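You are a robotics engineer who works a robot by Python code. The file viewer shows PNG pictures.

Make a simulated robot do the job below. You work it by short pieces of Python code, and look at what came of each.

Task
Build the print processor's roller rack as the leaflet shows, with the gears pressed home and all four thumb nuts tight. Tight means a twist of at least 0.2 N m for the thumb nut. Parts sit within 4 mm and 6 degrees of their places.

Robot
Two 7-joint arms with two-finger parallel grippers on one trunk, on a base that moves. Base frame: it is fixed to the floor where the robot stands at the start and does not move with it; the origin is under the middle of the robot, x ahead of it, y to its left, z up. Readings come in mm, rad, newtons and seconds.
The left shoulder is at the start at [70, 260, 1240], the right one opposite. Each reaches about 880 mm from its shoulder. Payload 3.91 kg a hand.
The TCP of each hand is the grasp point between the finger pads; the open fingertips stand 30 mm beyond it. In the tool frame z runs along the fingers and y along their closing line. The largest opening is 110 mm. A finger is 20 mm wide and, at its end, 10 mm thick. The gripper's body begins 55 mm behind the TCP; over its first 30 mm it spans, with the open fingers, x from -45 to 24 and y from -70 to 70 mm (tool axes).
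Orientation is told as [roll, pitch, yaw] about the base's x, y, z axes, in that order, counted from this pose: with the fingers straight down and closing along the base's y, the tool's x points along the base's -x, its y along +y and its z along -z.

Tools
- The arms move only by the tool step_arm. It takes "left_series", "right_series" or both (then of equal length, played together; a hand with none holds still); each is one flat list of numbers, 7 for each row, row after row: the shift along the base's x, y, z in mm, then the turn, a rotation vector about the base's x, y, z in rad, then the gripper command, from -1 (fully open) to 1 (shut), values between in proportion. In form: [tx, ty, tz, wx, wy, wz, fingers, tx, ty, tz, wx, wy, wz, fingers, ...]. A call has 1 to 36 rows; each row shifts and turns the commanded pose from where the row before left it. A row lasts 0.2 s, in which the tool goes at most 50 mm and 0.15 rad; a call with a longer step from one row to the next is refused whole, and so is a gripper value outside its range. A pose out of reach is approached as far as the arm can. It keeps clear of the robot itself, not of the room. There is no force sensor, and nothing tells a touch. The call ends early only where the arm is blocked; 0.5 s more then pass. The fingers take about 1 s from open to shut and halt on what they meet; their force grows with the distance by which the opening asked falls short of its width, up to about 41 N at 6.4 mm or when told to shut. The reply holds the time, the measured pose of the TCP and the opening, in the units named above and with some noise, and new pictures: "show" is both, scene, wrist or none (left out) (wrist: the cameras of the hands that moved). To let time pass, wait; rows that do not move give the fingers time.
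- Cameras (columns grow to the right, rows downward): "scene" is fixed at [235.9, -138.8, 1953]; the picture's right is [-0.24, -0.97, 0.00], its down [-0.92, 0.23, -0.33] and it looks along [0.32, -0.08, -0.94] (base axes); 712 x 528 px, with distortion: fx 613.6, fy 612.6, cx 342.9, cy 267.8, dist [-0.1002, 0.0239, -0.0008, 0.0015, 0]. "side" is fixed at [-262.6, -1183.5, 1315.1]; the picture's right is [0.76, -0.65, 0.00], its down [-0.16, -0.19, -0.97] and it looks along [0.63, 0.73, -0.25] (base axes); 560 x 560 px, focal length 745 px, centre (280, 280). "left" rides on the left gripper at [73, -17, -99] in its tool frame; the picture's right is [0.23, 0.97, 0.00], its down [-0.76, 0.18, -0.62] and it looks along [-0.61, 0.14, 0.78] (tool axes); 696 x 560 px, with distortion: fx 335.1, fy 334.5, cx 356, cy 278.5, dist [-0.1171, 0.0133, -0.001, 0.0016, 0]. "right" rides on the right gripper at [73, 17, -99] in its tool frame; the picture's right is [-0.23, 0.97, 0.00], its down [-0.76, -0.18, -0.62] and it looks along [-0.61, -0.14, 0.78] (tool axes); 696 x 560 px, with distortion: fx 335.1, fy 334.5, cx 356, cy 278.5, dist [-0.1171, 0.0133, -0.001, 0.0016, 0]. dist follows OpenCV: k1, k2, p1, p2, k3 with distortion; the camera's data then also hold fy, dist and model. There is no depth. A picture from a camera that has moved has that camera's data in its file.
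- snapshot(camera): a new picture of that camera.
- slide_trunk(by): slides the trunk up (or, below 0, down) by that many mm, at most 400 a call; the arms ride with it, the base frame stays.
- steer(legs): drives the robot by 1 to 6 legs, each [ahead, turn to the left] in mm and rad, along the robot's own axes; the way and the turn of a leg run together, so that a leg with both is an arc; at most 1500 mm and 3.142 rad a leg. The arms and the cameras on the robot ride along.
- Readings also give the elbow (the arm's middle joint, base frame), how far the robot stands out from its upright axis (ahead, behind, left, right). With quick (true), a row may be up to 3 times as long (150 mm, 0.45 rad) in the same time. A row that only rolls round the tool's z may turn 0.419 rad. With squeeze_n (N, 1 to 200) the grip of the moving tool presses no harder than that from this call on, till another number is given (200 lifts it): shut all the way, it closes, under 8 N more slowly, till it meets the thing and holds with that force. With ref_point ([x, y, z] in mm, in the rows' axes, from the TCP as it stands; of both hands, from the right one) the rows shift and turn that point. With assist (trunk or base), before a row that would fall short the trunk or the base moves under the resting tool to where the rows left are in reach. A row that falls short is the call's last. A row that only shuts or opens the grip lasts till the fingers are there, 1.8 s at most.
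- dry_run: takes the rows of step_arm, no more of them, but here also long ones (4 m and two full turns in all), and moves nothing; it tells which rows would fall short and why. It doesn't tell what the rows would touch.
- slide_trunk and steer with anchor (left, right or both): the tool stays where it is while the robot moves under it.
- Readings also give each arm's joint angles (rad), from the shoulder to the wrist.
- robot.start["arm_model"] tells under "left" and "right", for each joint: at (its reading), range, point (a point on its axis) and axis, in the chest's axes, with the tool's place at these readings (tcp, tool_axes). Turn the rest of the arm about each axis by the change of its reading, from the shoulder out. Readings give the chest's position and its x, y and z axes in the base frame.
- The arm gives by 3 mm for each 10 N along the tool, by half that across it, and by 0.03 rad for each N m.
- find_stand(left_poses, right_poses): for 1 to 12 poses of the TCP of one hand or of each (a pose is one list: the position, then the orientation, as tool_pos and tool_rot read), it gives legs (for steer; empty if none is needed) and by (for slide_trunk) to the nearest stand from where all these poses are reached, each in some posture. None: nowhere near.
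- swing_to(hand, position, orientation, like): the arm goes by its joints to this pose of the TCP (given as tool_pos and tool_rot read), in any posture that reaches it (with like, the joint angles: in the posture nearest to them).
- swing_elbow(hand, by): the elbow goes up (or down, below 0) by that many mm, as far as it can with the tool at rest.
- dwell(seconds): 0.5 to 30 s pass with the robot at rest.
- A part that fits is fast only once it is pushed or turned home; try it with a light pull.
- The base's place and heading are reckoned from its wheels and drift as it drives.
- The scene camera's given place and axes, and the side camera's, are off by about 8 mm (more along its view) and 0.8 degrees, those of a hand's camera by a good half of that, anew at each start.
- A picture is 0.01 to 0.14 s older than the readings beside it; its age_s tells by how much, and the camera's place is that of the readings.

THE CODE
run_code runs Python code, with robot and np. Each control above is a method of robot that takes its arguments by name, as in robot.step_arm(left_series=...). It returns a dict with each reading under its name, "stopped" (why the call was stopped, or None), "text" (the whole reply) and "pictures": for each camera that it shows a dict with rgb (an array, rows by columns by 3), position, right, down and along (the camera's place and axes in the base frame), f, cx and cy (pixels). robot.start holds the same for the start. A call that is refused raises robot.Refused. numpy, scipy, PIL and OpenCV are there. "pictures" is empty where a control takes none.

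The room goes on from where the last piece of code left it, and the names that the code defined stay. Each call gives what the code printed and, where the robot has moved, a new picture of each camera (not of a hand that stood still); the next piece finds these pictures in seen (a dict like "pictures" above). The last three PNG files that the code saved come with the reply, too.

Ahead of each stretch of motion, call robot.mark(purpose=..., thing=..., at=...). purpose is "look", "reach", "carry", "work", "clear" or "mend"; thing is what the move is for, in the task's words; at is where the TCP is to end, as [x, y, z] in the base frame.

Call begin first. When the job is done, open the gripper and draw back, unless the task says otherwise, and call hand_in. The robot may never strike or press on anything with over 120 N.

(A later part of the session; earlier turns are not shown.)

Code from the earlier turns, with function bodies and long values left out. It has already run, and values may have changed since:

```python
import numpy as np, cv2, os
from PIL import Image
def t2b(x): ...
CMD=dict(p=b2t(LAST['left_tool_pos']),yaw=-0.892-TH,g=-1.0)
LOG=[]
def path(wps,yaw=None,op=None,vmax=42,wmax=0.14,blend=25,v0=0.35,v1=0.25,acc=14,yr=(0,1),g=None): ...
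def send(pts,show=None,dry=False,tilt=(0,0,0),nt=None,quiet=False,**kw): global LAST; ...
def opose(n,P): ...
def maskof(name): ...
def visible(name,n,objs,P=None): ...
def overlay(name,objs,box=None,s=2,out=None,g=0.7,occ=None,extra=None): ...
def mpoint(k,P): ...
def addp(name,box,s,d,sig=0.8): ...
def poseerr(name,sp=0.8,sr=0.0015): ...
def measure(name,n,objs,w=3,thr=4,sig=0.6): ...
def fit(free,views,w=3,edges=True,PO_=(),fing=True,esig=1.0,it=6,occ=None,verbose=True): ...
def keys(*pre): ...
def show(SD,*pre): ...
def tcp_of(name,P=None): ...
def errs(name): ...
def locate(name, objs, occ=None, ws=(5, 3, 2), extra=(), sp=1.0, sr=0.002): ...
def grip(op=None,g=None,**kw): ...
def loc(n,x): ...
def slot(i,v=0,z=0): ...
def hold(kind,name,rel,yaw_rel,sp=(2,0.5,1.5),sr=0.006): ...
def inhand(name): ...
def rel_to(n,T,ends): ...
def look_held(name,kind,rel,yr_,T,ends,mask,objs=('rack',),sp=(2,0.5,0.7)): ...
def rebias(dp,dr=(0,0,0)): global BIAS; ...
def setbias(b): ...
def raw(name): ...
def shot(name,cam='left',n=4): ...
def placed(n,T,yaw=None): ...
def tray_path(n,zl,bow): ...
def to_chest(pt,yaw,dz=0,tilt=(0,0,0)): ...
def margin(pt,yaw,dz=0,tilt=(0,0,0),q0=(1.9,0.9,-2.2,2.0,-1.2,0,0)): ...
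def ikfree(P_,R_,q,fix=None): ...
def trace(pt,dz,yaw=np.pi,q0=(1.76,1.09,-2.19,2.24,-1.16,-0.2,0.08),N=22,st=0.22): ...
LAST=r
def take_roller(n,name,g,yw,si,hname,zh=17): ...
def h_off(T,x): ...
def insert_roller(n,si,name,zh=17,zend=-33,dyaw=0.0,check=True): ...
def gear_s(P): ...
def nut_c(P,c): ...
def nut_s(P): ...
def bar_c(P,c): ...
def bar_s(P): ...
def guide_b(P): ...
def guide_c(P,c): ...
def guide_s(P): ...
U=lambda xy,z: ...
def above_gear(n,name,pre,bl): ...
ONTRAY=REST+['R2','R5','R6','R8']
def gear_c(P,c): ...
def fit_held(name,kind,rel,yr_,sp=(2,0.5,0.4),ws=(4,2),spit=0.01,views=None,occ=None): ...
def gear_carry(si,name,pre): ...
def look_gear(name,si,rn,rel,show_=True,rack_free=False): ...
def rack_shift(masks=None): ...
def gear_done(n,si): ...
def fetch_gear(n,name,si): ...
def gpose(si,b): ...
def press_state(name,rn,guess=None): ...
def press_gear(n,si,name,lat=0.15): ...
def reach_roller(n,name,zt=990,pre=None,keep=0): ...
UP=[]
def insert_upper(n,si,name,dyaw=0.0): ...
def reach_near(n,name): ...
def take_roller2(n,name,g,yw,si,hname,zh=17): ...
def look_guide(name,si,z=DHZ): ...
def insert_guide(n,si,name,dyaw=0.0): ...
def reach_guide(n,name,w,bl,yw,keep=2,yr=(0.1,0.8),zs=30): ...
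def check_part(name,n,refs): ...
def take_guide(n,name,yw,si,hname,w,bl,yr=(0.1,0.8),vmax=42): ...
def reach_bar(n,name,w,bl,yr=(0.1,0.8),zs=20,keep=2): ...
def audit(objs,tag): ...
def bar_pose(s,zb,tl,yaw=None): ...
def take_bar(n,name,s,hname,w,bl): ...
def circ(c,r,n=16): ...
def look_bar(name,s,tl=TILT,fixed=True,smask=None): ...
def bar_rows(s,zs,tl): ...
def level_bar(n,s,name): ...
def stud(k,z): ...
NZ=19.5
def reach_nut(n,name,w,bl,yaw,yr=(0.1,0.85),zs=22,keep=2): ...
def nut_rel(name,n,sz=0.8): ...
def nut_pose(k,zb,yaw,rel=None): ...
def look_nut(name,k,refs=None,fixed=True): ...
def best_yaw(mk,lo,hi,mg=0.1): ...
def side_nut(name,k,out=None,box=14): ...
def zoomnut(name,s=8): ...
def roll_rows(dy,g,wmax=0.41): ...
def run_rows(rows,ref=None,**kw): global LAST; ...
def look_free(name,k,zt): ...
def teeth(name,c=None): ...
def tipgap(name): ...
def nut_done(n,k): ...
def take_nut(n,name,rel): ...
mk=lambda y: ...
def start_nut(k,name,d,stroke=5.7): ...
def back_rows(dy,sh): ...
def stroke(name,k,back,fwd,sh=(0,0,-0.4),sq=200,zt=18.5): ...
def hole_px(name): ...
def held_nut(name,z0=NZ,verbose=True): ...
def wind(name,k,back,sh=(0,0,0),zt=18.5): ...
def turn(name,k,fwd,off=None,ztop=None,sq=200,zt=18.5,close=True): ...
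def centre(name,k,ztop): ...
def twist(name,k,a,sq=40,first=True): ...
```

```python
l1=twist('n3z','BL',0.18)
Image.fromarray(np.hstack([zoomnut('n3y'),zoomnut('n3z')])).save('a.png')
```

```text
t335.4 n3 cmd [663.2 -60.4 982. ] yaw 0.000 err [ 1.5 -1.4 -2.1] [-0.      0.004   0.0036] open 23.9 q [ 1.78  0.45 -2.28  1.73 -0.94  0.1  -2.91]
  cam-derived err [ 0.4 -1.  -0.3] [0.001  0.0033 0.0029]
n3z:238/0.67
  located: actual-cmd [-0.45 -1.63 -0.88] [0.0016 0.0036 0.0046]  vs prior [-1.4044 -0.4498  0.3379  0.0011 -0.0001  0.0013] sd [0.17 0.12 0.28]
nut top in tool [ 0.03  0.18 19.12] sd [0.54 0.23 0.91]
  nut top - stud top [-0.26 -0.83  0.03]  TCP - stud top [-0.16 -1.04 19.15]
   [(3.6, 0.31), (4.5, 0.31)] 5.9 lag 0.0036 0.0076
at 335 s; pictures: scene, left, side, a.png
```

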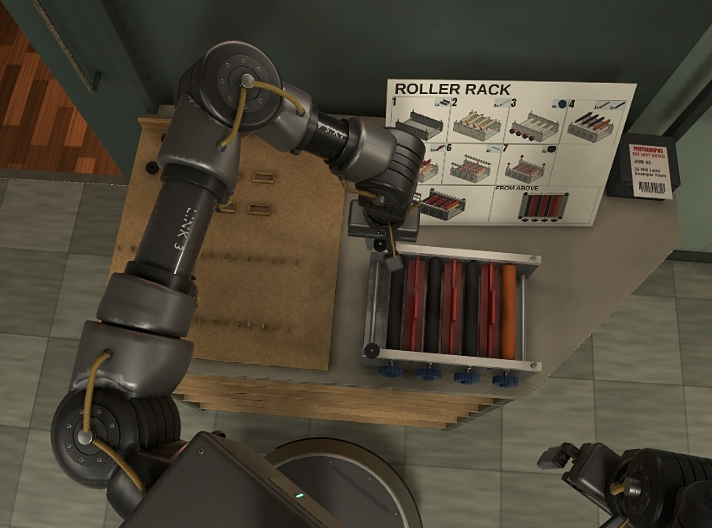

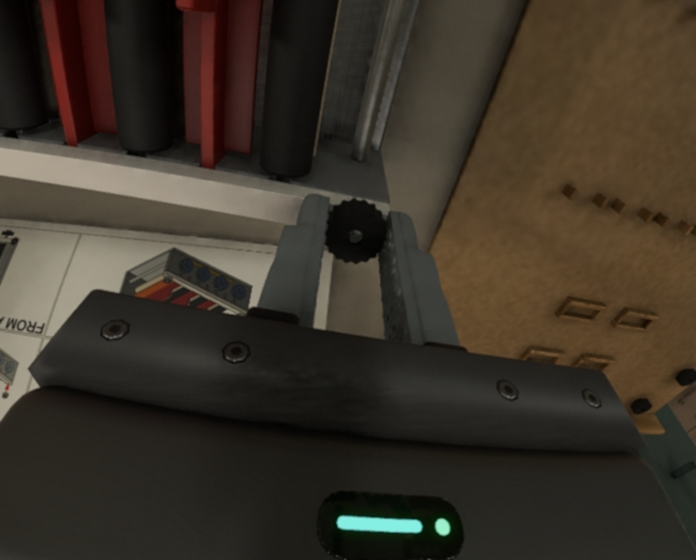

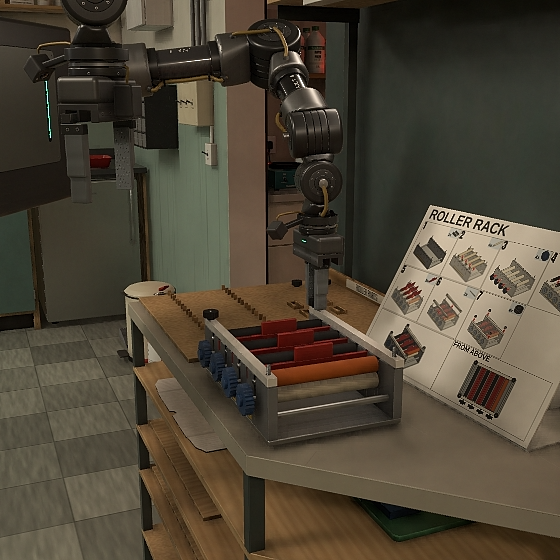

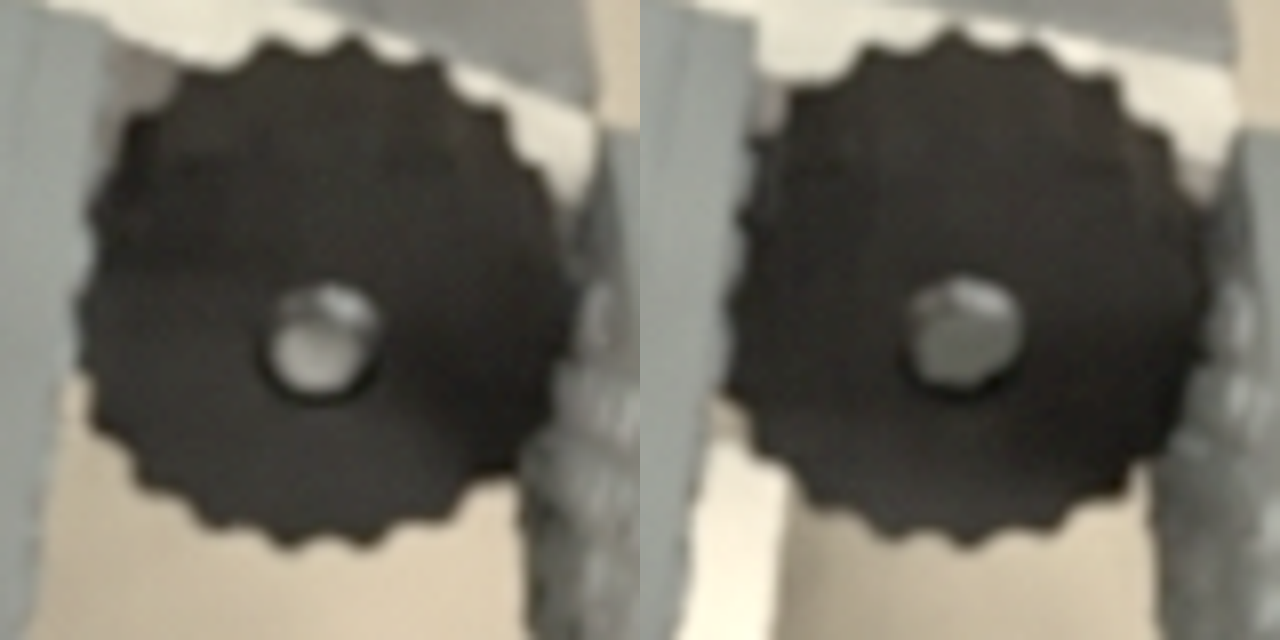

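```python
wind('n3A','BL',1.29); off=centre('n3A','BL',0.4); print(teeth('n3A'))
l1=twist('n3B','BL',0.32)
Image.fromarray(np.hstack([zoomnut('n3A'),zoomnut('n3B')])).save('a.png')
```

```text
t337.6 n6 cmd [663.2 -60.4 982. ] yaw 1.290 err [ 2.6 -0.3 -1. ] [-0.0033  0.003   0.0036] open 34.2 q [ 1.68  0.51 -2.1   1.71 -1.09  0.04 -1.68]
  cam-derived err [-0.  -0.5  0.3] [-0.0005  0.0033  0.0042]
n3A:211/0.41
  located: actual-cmd [ 1.07 -1.26 -2.21] [-0.0027  0.0021  0.0009]  vs prior [-0.2195 -0.87   -1.8733 -0.0008 -0.001  -0.0029] sd [0.11 0.1  0.35]
nut top in tool [ 0.66  1.8  18.41] sd [0.12 0.44 0.73]
  nut top - stud top [-0.59 -0.85 -0.59]  TCP - stud top [ 1.37 -0.66 17.82]
  off [ 1.34  0.16 17.82]
[(np.float64(15.9), np.float64(0.38)), (np.float64(17.3), np.float64(0.23))]
t339.1 n3 cmd [663.2 -60.4 982. ] yaw 0.970 err [ 0.9 -1.1 -0.9] [-0.0003 -0.0022  0.0136] open 24.0 q [ 1.74  0.49 -2.16  1.74 -1.04  0.06 -1.96]
  cam-derived err [ 0.9 -0.5 -0. ] [-0.0006 -0.0016  0.0128]
n3B:128/0.62
  located: actual-cmd [ 0.14 -1.51 -1.11] [-0.0001 -0.0017  0.0134]  vs prior [-0.7502 -0.7364 -0.6524  0.0003  0.0002  0.0002] sd [0.16 0.12 0.42]
nut top in tool [ 0.19  0.36 18.97] sd [0.26 0.5  0.88]
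  nut top - stud top [ 0.06 -0.88 -0.05]  TCP - stud top [ 0.44 -0.92 18.92]
   [(14.5, 0.37), (14.3, 0.29)] 2.7 lag 0.0136 0.0164
at 339 s; pictures: scene, left, side, a.png
```

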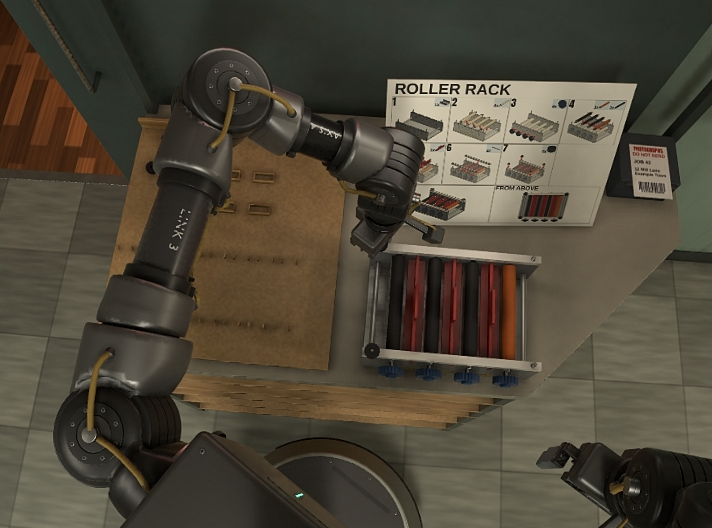

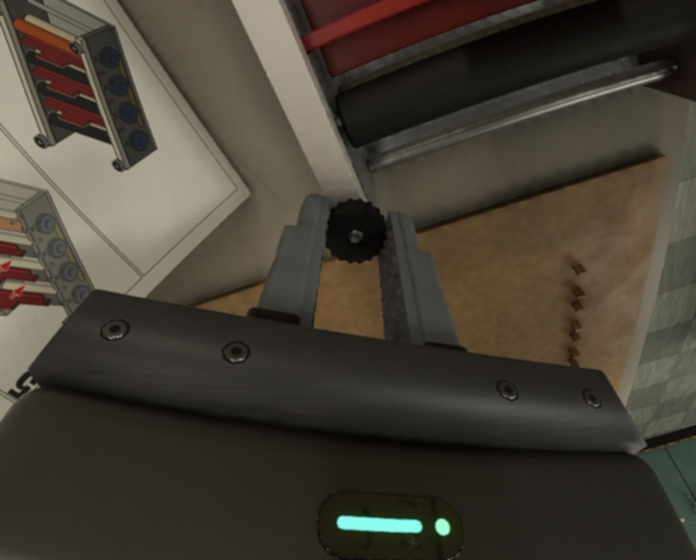

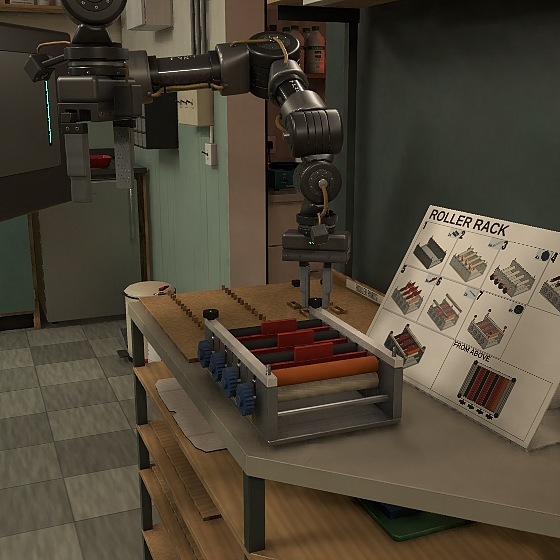

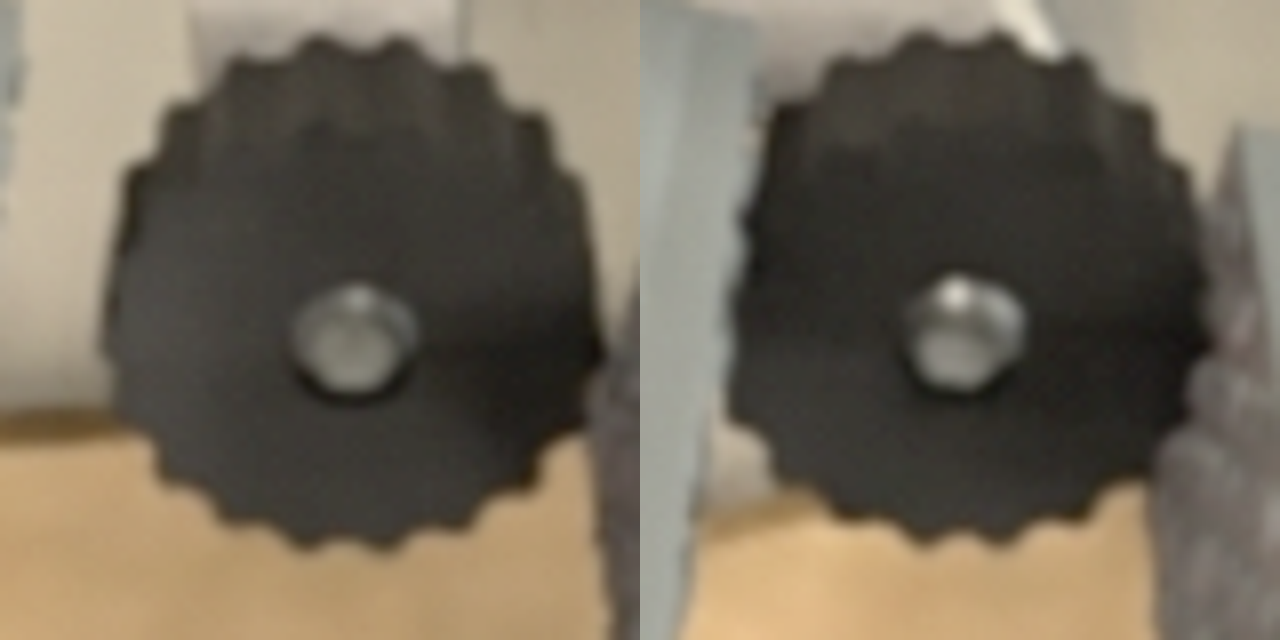

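```python
l1=twist('n3C','BL',0.157,first=False)
Image.fromarray(np.hstack([zoomnut('n3B'),zoomnut('n3C')])).save('a.png')
```

```text
t339.8 n2 cmd [663.2 -60.4 982. ] yaw 0.813 err [ 1.  -1.3 -0.8] [-0.0027 -0.0043  0.0136] open 24.1 q [ 1.75  0.48 -2.18  1.74 -1.03  0.07 -2.11]
  cam-derived err [ 0.1 -1.6  0.1] [ 0.0019 -0.001   0.006 ]
n3C:107/0.60
  located: actual-cmd [-0.15 -1.35 -1.25] [ 0.0007 -0.0028  0.0076]  vs prior [-0.6664  0.0604 -0.8709  0.0011 -0.0001 -0.0022] sd [0.19 0.13 0.44]
nut top in tool [ 0.06  0.47 19.09] sd [0.33 0.46 0.87]
  nut top - stud top [-0.2  -0.47 -0.31]  TCP - stud top [ 0.14 -0.76 18.78]
   [(14.1, 0.36), (13.0, 0.26)] 2.5 lag 0.0136 0.0106
at 341 s; pictures: scene, left, side, a.png
```

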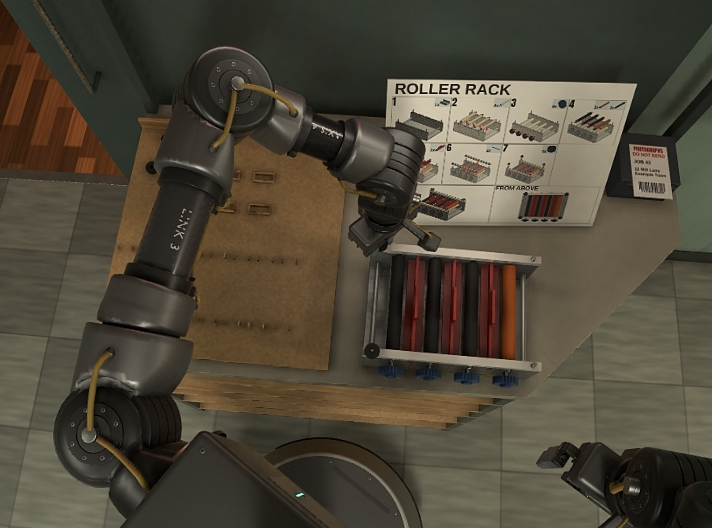

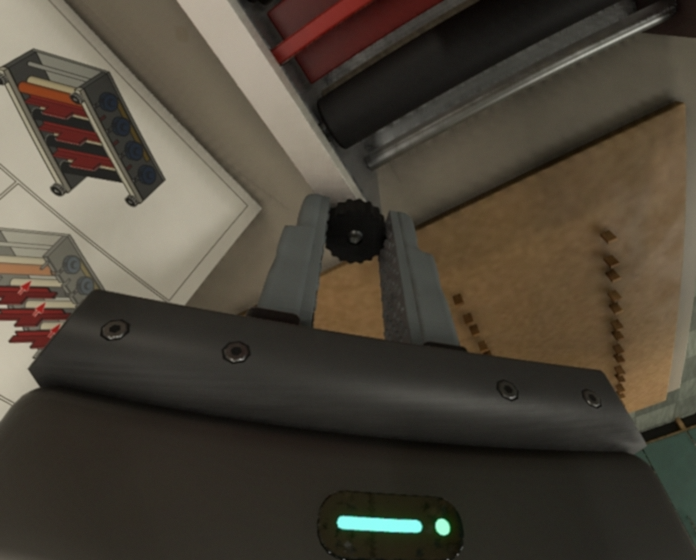

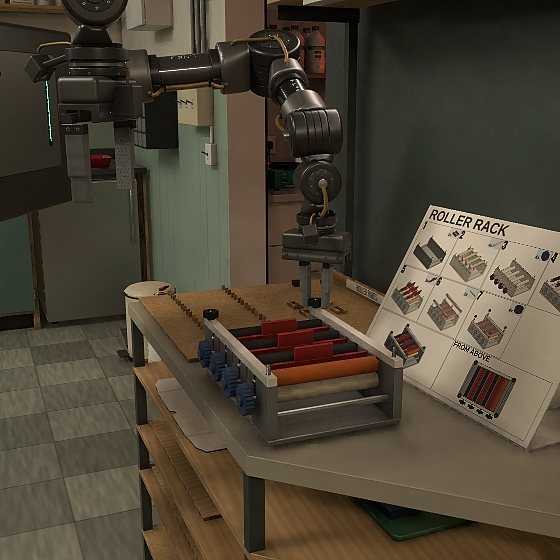

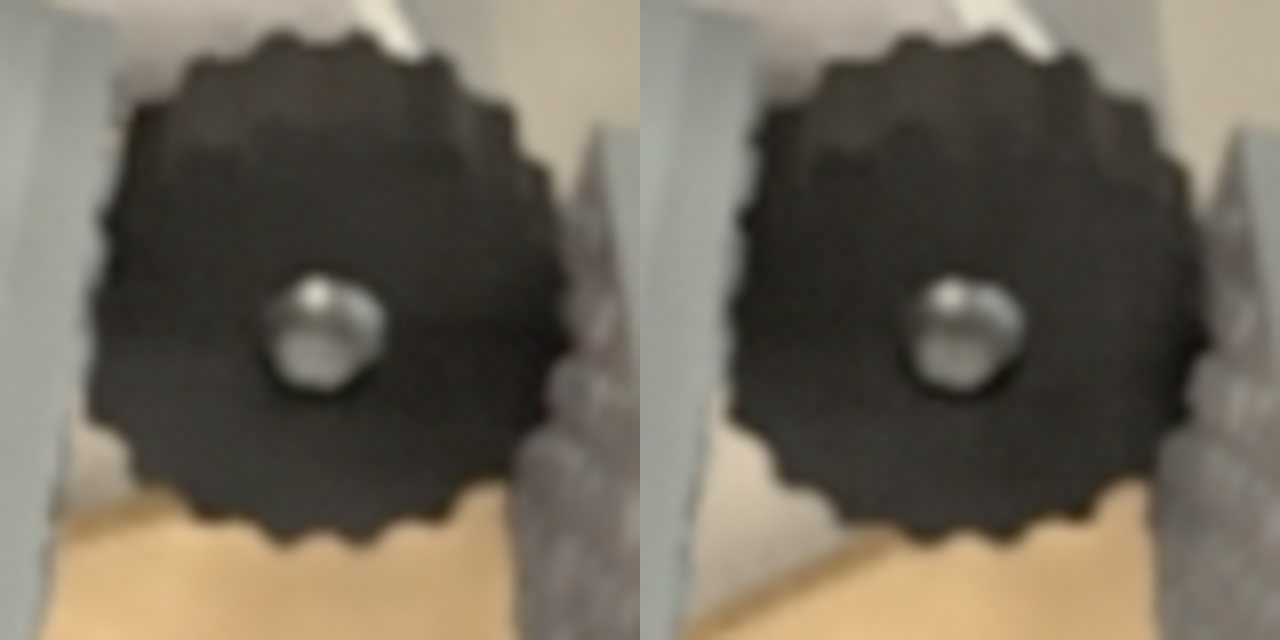

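```python
nut_done('N3','BL'); shot('n3D'); r=look_free('n3D','BL',19); print(teeth('n3D'))
for c,l in LOG[-14:]: print(round(c['yaw'],3),l['clock'],l['left_tool_rot'],l['left_opening'],l['left_joint angles'])
```

```text
t341.4 n1 cmd [663.2 -60.4 982. ] yaw 0.813 err [ 1.6 -1.6 -0.8] [ 0.     -0.0014 -0.0024] open 40.2 q [ 1.75  0.48 -2.18  1.74 -1.02  0.07 -2.13]
  cam-derived err [-0.5 -0.2  0.5] [ 0.0008 -0.004  -0.0036]
n3D:138/0.68
  located: actual-cmd [-0.39 -1.96 -1.46] [ 0.0009 -0.0031 -0.0033]  vs prior [-0.9397 -1.0644 -1.2967  0.0005 -0.0004 -0.0003] sd [0.18 0.13 0.42]
nut top in tool [-0.09  0.7  18.55] sd [0.22 0.34 0.65]
  nut top - stud top [-0.49 -0.8   0.02]  TCP - stud top [-0.1  -1.37 18.58]
[(np.float64(13.2), np.float64(0.36)), (np.float64(13.3), np.float64(0.28))]
0.08 313.0 [0.002, -0.002, -0.263] 23.1 [1.812, 0.464, -2.251, 1.763, -0.976, 0.108, -2.826]
5.78 317.3 [-0.003, 0.003, -0.843] 34.0 [1.592, 0.548, -1.904, 1.696, -1.246, -0.019, 2.763]
0.13 321.7 [-0.001, -0.002, -0.212] 24.3 [1.763, 0.469, -2.231, 1.737, -0.981, 0.08, -2.8]
5.83 325.9 [-0.002, -0.002, -0.79] 34.3 [1.59, 0.55, -1.892, 1.7, -1.257, -0.024, 2.815]
2.13 330.2 [-0.002, -0.003, 1.799] 23.3 [1.745, 0.48, -2.187, 1.731, -1.023, 0.072, -0.801]
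1.95 331.3 [0.002, 0.0, 1.619] 23.3 [1.754, 0.476, -2.204, 1.735, -1.005, 0.077, -0.976]
0.85 332.5 [-0.001, -0.002, 0.523] 23.8 [1.745, 0.475, -2.204, 1.73, -1.004, 0.07, -2.073]
0.65 333.5 [-0.002, -0.002, 0.322] 23.0 [1.744, 0.476, -2.199, 1.731, -1.009, 0.065, -2.272]
0.18 334.5 [0.0, -0.004, -0.153] 25.2 [1.77, 0.459, -2.257, 1.735, -0.958, 0.082, -2.735]
0.0 335.4 [0.0, 0.004, -0.335] 23.9 [1.778, 0.452, -2.278, 1.733, -0.937, 0.096, -2.913]
1.29 337.6 [0.002, 0.004, 0.955] 34.2 [1.682, 0.51, -2.096, 1.707, -1.091, 0.037, -1.684]
0.97 339.1 [-0.002, -0.001, 0.645] 24.0 [1.738, 0.49, -2.164, 1.735, -1.04, 0.063, -1.96]
0.813 339.8 [-0.005, -0.001, 0.488] 24.1 [1.747, 0.485, -2.182, 1.738, -1.026, 0.066, -2.11]
0.813 341.4 [-0.001, -0.001, 0.472] 40.2 [1.749, 0.485, -2.183, 1.737, -1.025, 0.068, -2.126]
at 341 s; pictures: scene, left, side
```

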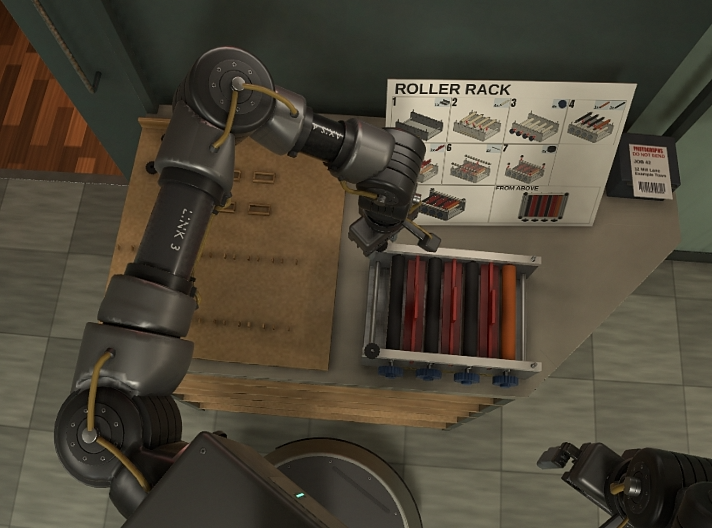

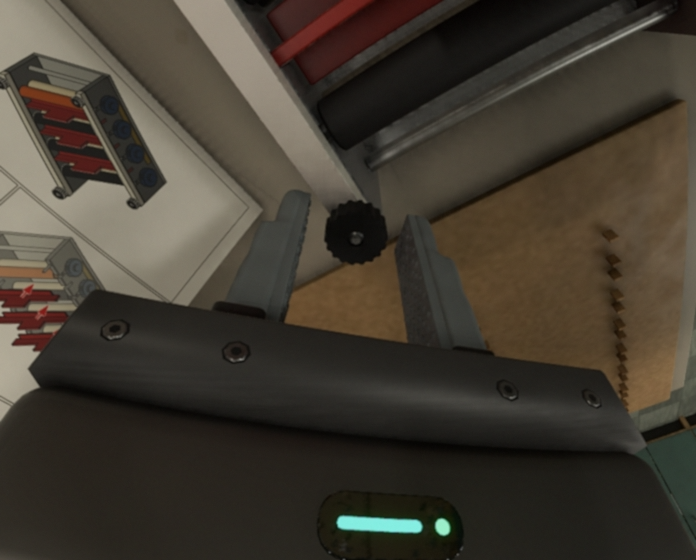

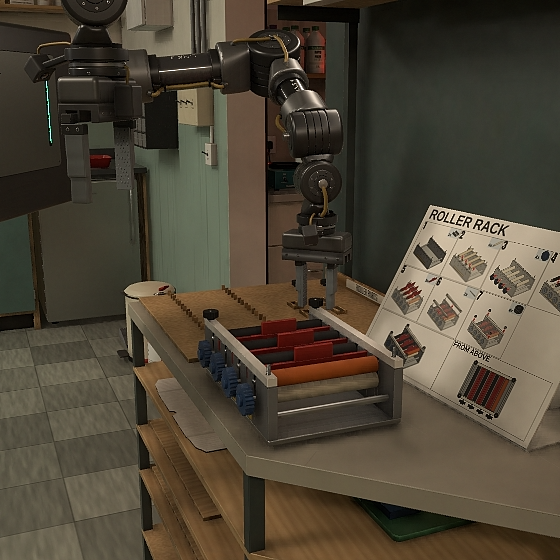

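```python
robot.mark(purpose='work',thing='thumb nut',at=list(t2b(CMD['p'])))
run_rows([[0,0,0,0,0,0,1]]+[[0,0,0,0,0,-0.157,1]]*3,squeeze_n=200)
shot('n3E',n=1); r=look_free('n3E','BL',18.7); print(teeth('n3E'),raw('n3E'))
Image.fromarray(np.hstack([zoomnut('n3D'),zoomnut('n3E')])).save('a.png')
```

```text
t343.0 n4 cmd [663.2 -60.4 982. ] yaw 0.342 err [-0.9 -1.1 -0.3] [ 0.0007 -0.0019  0.0036] open 24.0 q [ 1.78  0.47 -2.23  1.74 -0.98  0.09 -2.57]
  cam-derived err [-2.1 -0.8  0.6] [ 0.002  -0.0025  0.0035]
n3E:190/0.54
  located: actual-cmd [-2.08 -1.85 -0.46] [ 0.0013 -0.0022  0.0066]  vs prior [-0.5933 -0.8914 -0.6204 -0.0001  0.      0.0031] sd [0.18 0.12 0.28]
nut top in tool [-1.13 -0.27 19.1 ] sd [0.52 0.38 0.96]
  nut top - stud top [-0.6  -1.1   0.47]  TCP - stud top [-1.79 -1.26 19.57]
[(np.float64(5.7), np.float64(0.35)), (np.float64(10.9), np.float64(0.32))] [-1.7165 -1.3937  0.5254  0.0013 -0.0022  0.0096]
at 343 s; pictures: scene, left, side, a.png
```

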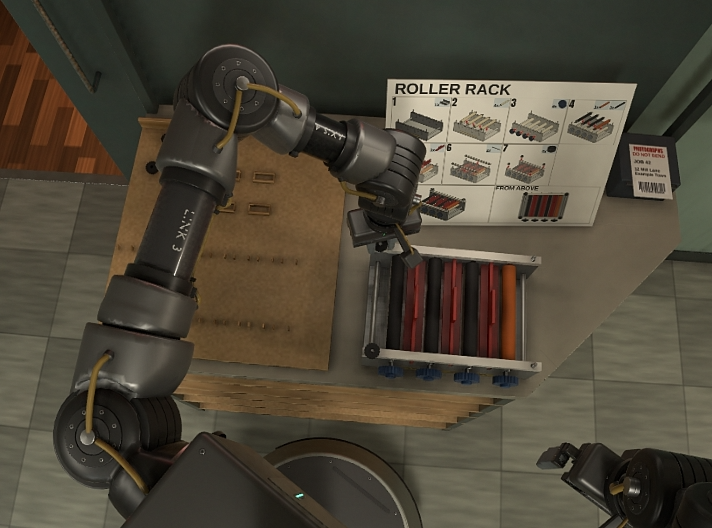

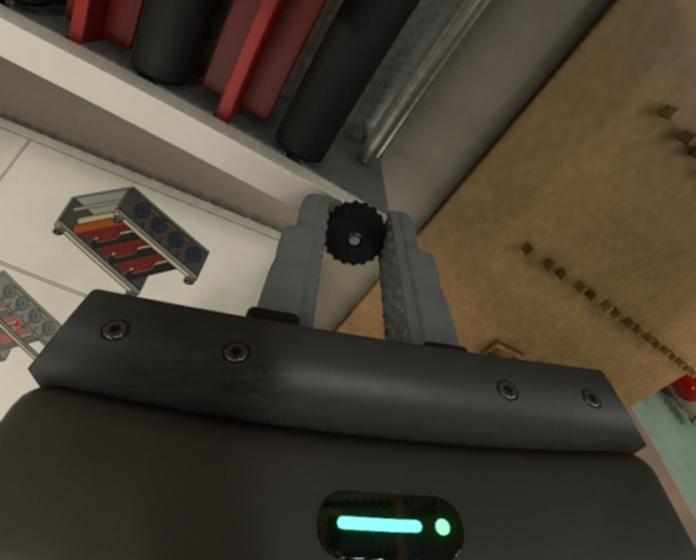

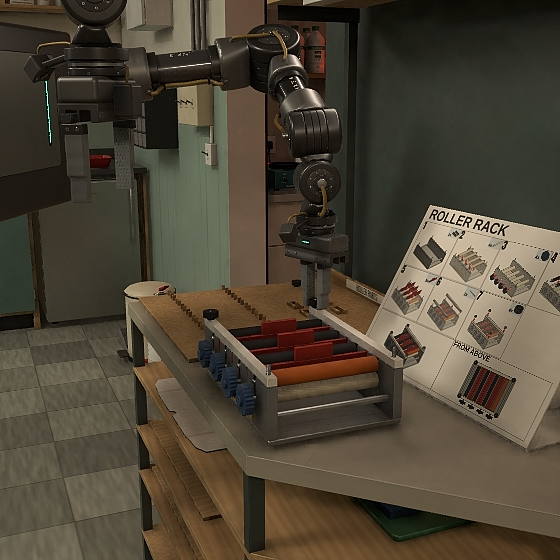

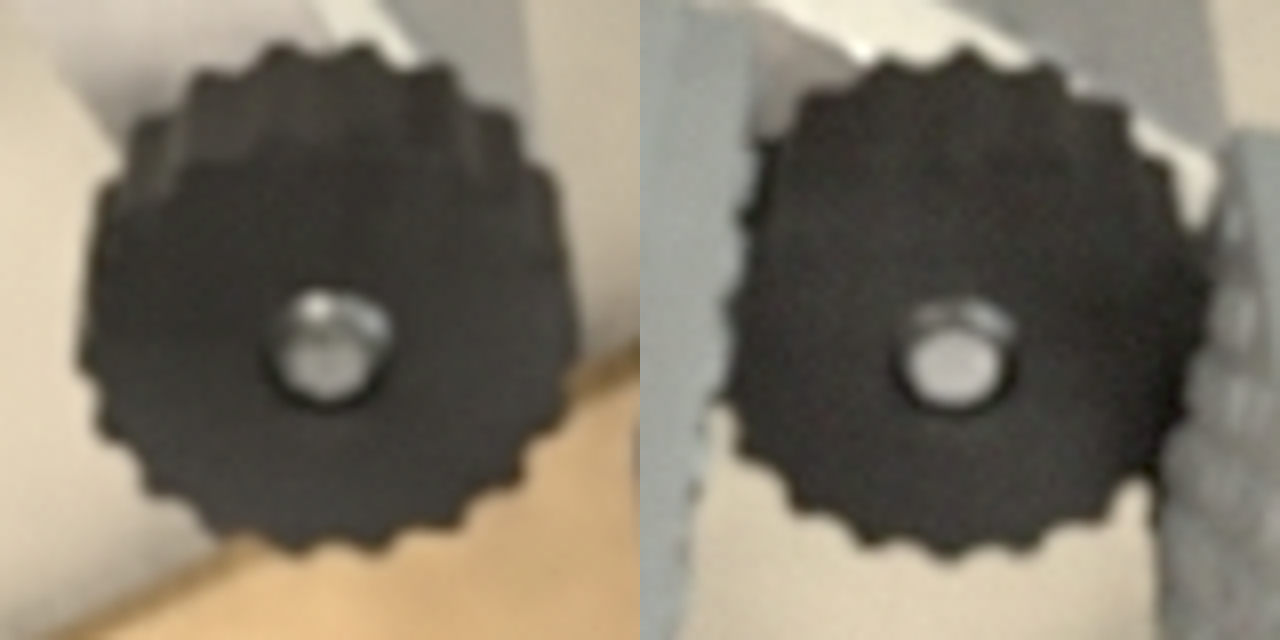

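```python
run_rows([[0,0,0,0,0,-0.08,1],[0,0,0,0,0,-0.05,1],[0,0,0,0,0,-0.02,1]],squeeze_n=200)
shot('n3F',n=2); r=look_free('n3F','BL',18.7); print(teeth('n3F'),raw('n3F'))
Image.fromarray(np.hstack([zoomnut('n3E'),zoomnut('n3F')])).save('a.png')
```

```text
t343.8 n3 cmd [663.2 -60.4 982. ] yaw 0.192 err [ 0.  -1.4 -2. ] [ 0.0016 -0.0027  0.0076] open 23.0 q [ 1.78  0.46 -2.25  1.74 -0.97  0.09 -2.71]
  cam-derived err [-0.3 -1.8  0.6] [ 0.0021 -0.002   0.0082]
n3F:203/0.45
  located: actual-cmd [-1.41 -1.56 -0.62] [ 0.002 -0.002  0.011]  vs prior [-1.2767  0.0049  0.0908  0.0002  0.0004  0.0031] sd [0.19 0.11 0.27]
nut top in tool [-0.39 -0.04 19.16] sd [0.52 0.32 0.92]
  nut top - stud top [-0.69 -0.89  0.25]  TCP - stud top [-1.12 -0.97 19.41]
[(np.float64(17.4), np.float64(0.37)), (np.float64(2.4), np.float64(0.32))] [-1.0399 -1.105   0.3655  0.002  -0.002   0.014 ]
at 344 s; pictures: scene, left, side, a.png
```

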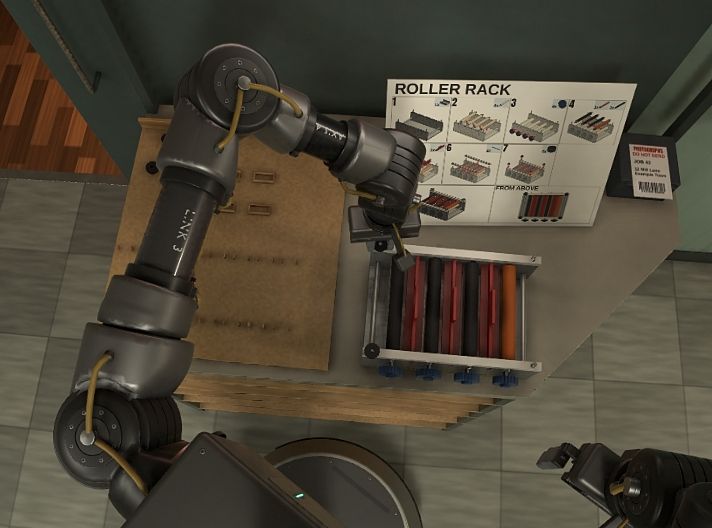

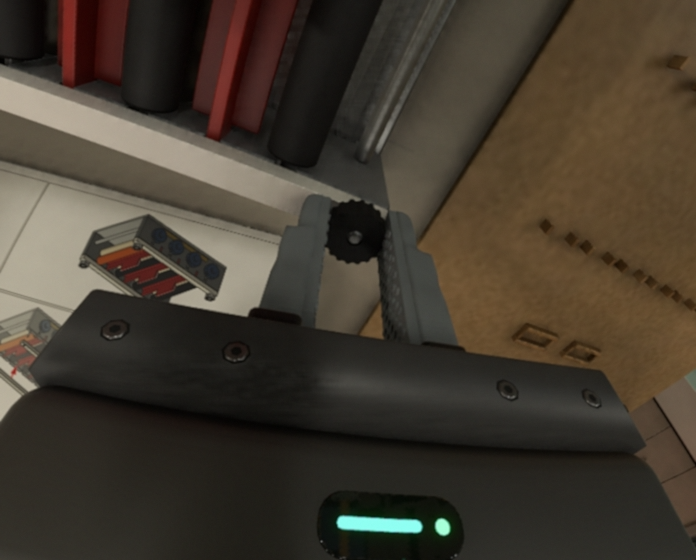

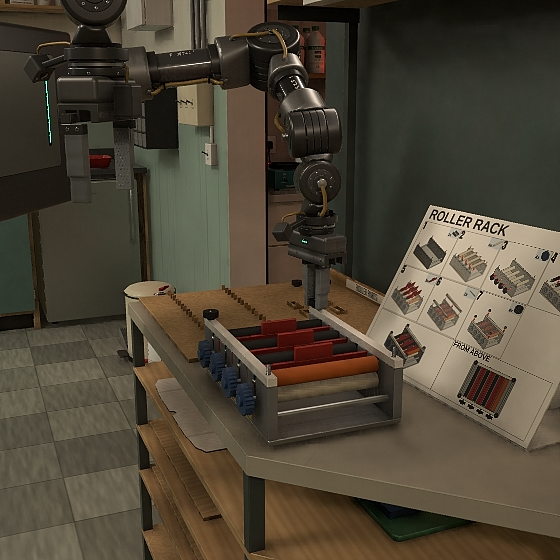

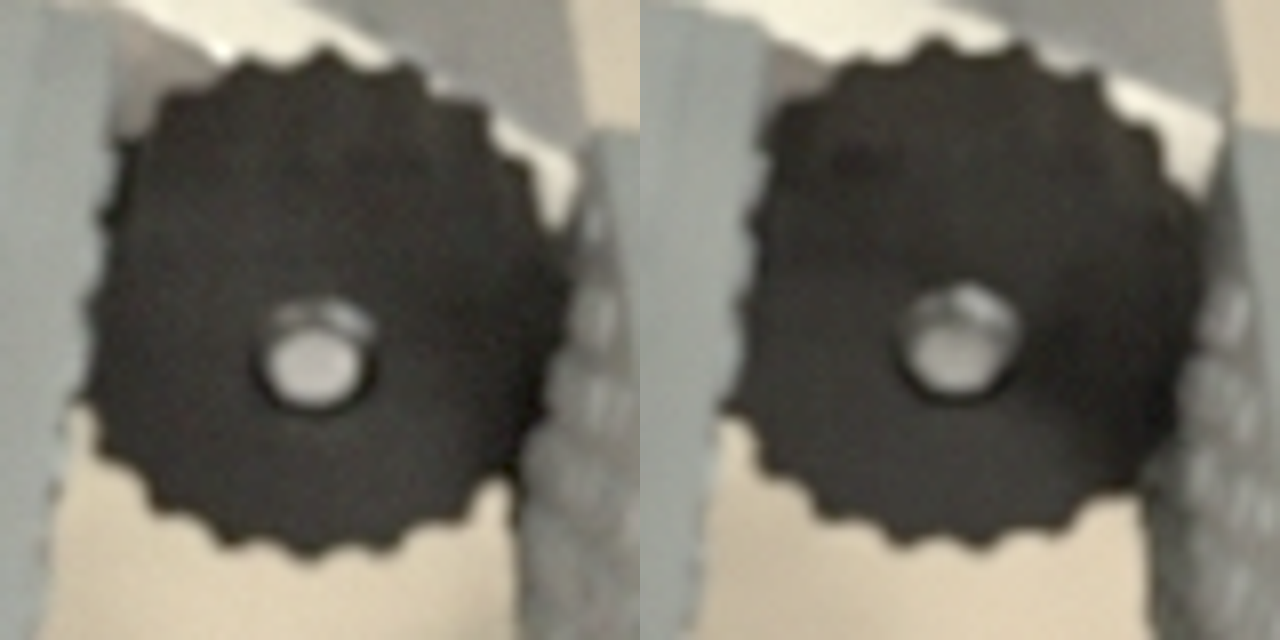

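```python
UP.remove('N3'); nut_done('N3','BL')
setbias([0.6,0.6,0.3,0,0,0.003]); c=CMD['p']; g=loc('N2',(0,0,NZ))
robot.mark(purpose='reach',thing='thumb nut',at=list(t2b(g)))
pts=path([[c[0],c[1],1025],[730,180,1005],g+[0,0,70],g+[0,0,22]],yaw=2.9,op=38,blend=[22,80,40],wmax=0.145)
print(len(pts),np.round(pts[:3],2))
send(pts); shot('n2a'); rel=nut_rel('n2a','N2')
overlay('n2a',['H','N1'],(0,0,696,400),2,'b.png');
```

```text
t344.3 n1 cmd [663.2 -60.4 982. ] yaw 0.192 err [ 0.3 -1.7 -2.2] [ 0.0033 -0.0014 -0.0004] open 40.2 q [ 1.78  0.46 -2.25  1.74 -0.97  0.09 -2.72]
20 [[ 663.47  -60.27  998.72    0.27    0.31]
 [ 666.6   -48.99 1022.44    0.41    0.31]
 [ 674.61  -20.04 1021.65    0.55    0.31]]
t348.8 n20 cmd [815.9 410.9 911.5] yaw 2.900 err [-0.7 -0.6 -1.8] [-0.0007  0.0012  0.0026] open 38.0 q [ 1.48  1.21 -2.14  0.97 -1.    0.32 -1.39]
  cam-derived err [-1.5  0.3  1. ] [-0.0034  0.0016  0.0021]
n2a:68/0.55
nut top - TCP [  1.01   0.22 -40.68] moved [-0.08  0.08  0.42] sd [0.31 0.11 0.63]
at 349 s; pictures: scene, left, side, b.png
```

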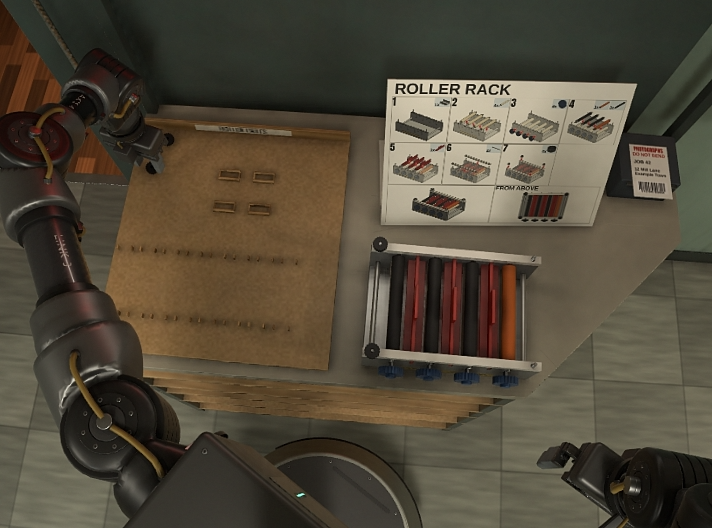

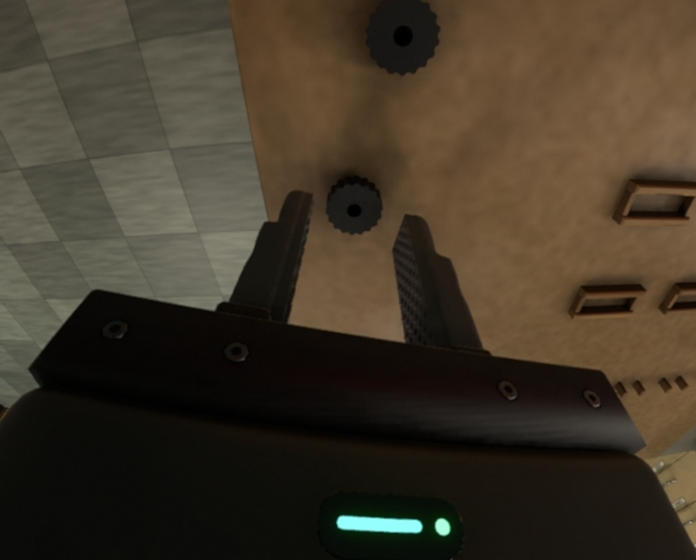

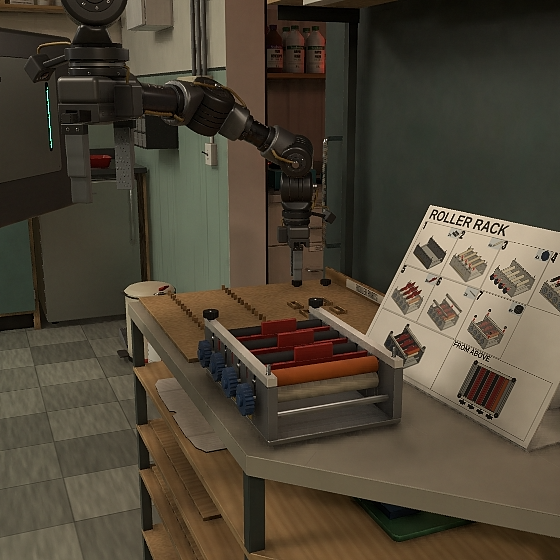

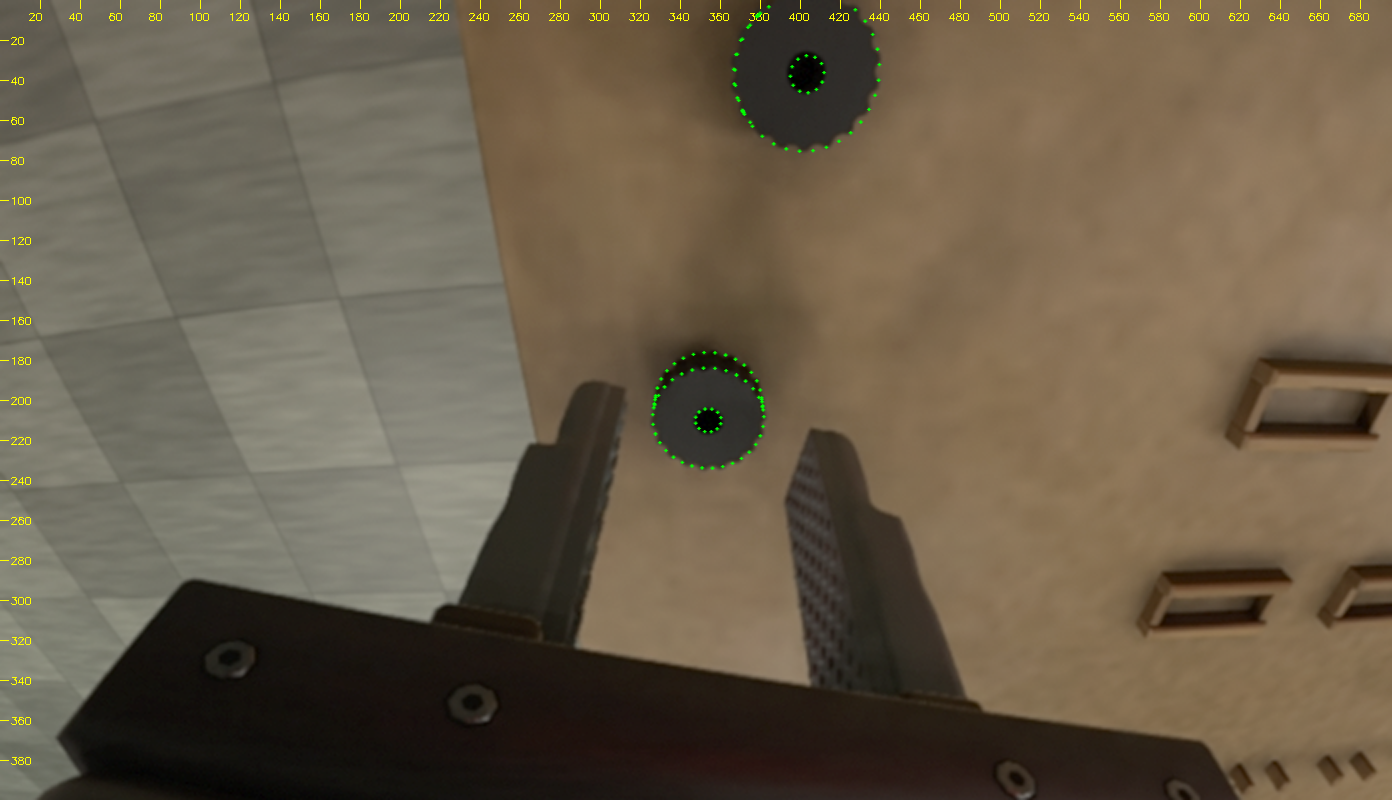

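```python
r=take_nut('N2','n2',rel)
robot.mark(purpose='carry',thing='thumb nut',at=list(t2b(nut_pose('FR',17,5.2))))
setbias([0.6,0.6,0.5,0,0,0.003]); c=CMD['p']
mk=lambda y: path([[c[0],c[1],985],[650,30,1024],nut_pose('FR',30.5,y)+[0,0,22],nut_pose('FR',30.5,y)],yaw=y,blend=[60,80,18],wmax=0.145,yr=(0.03,0.97))
yw=best_yaw(mk,4.2,6.0,mg=0.22); print(yw)
send(mk(yw)); ONTRAY.remove('N2')
shot('n2h'); d=look_nut('n2h','FR'); print(LAST["left joints allow a turn about the tool's z of"])
shot('n2hd','side',8); Image.fromarray(side_nut('n2h','FR')).save('a.png')
print(robot.dry_run(left_series=[0,0,-17,0,0,0,1]+[x for r_ in roll_rows(-5.65,1) for x in r_])['text'])
```

```text
t350.5 n4 cmd [816.8 411.3 890.3] yaw 2.900 err [ 0.3 -0.8  0. ] [-0.0005 -0.0019  0.0026] open 23.2 q [ 1.41  1.18 -2.13  0.93 -0.93  0.35 -1.38]
  cam-derived err [0.9 1.9 0.5] [ 0.0006 -0.003   0.0027]
nut top in tool [ 0.63  0.15 19.31] sd [0.53 0.21 0.93]
5.580000000000001
t355.9 n24 cmd [ 478.1 -335.1  999.3] yaw 5.580 err [-1.2 -1.8 -2.7] [-0.0033  0.0054  0.0018] open 23.2 q [ 1.64 -0.29 -1.9   1.13 -1.28  0.2   2.86]
  cam-derived err [-0.7 -1.3 -0.4] [-0.0047  0.0044  0.0021]
n2h:598/0.38
  located: actual-cmd [-1.4  -1.7  -0.77] [-0.0022  0.0043  0.0009]  vs prior [-0.4542 -0.1086  0.781   0.0018 -0.0005 -0.0011] sd [0.1  0.12 0.24]
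nut top in tool [ 0.56  0.01 19.45] sd [0.54 0.33 0.99]
  nut underside - stud top [-1.66 -1.88  3.73] in tool [ 0.65 -0.01 19.31]
[6.109, -0.175]
every row is in reach
at 356 s; pictures: scene, left, side, b.png, a.png
```

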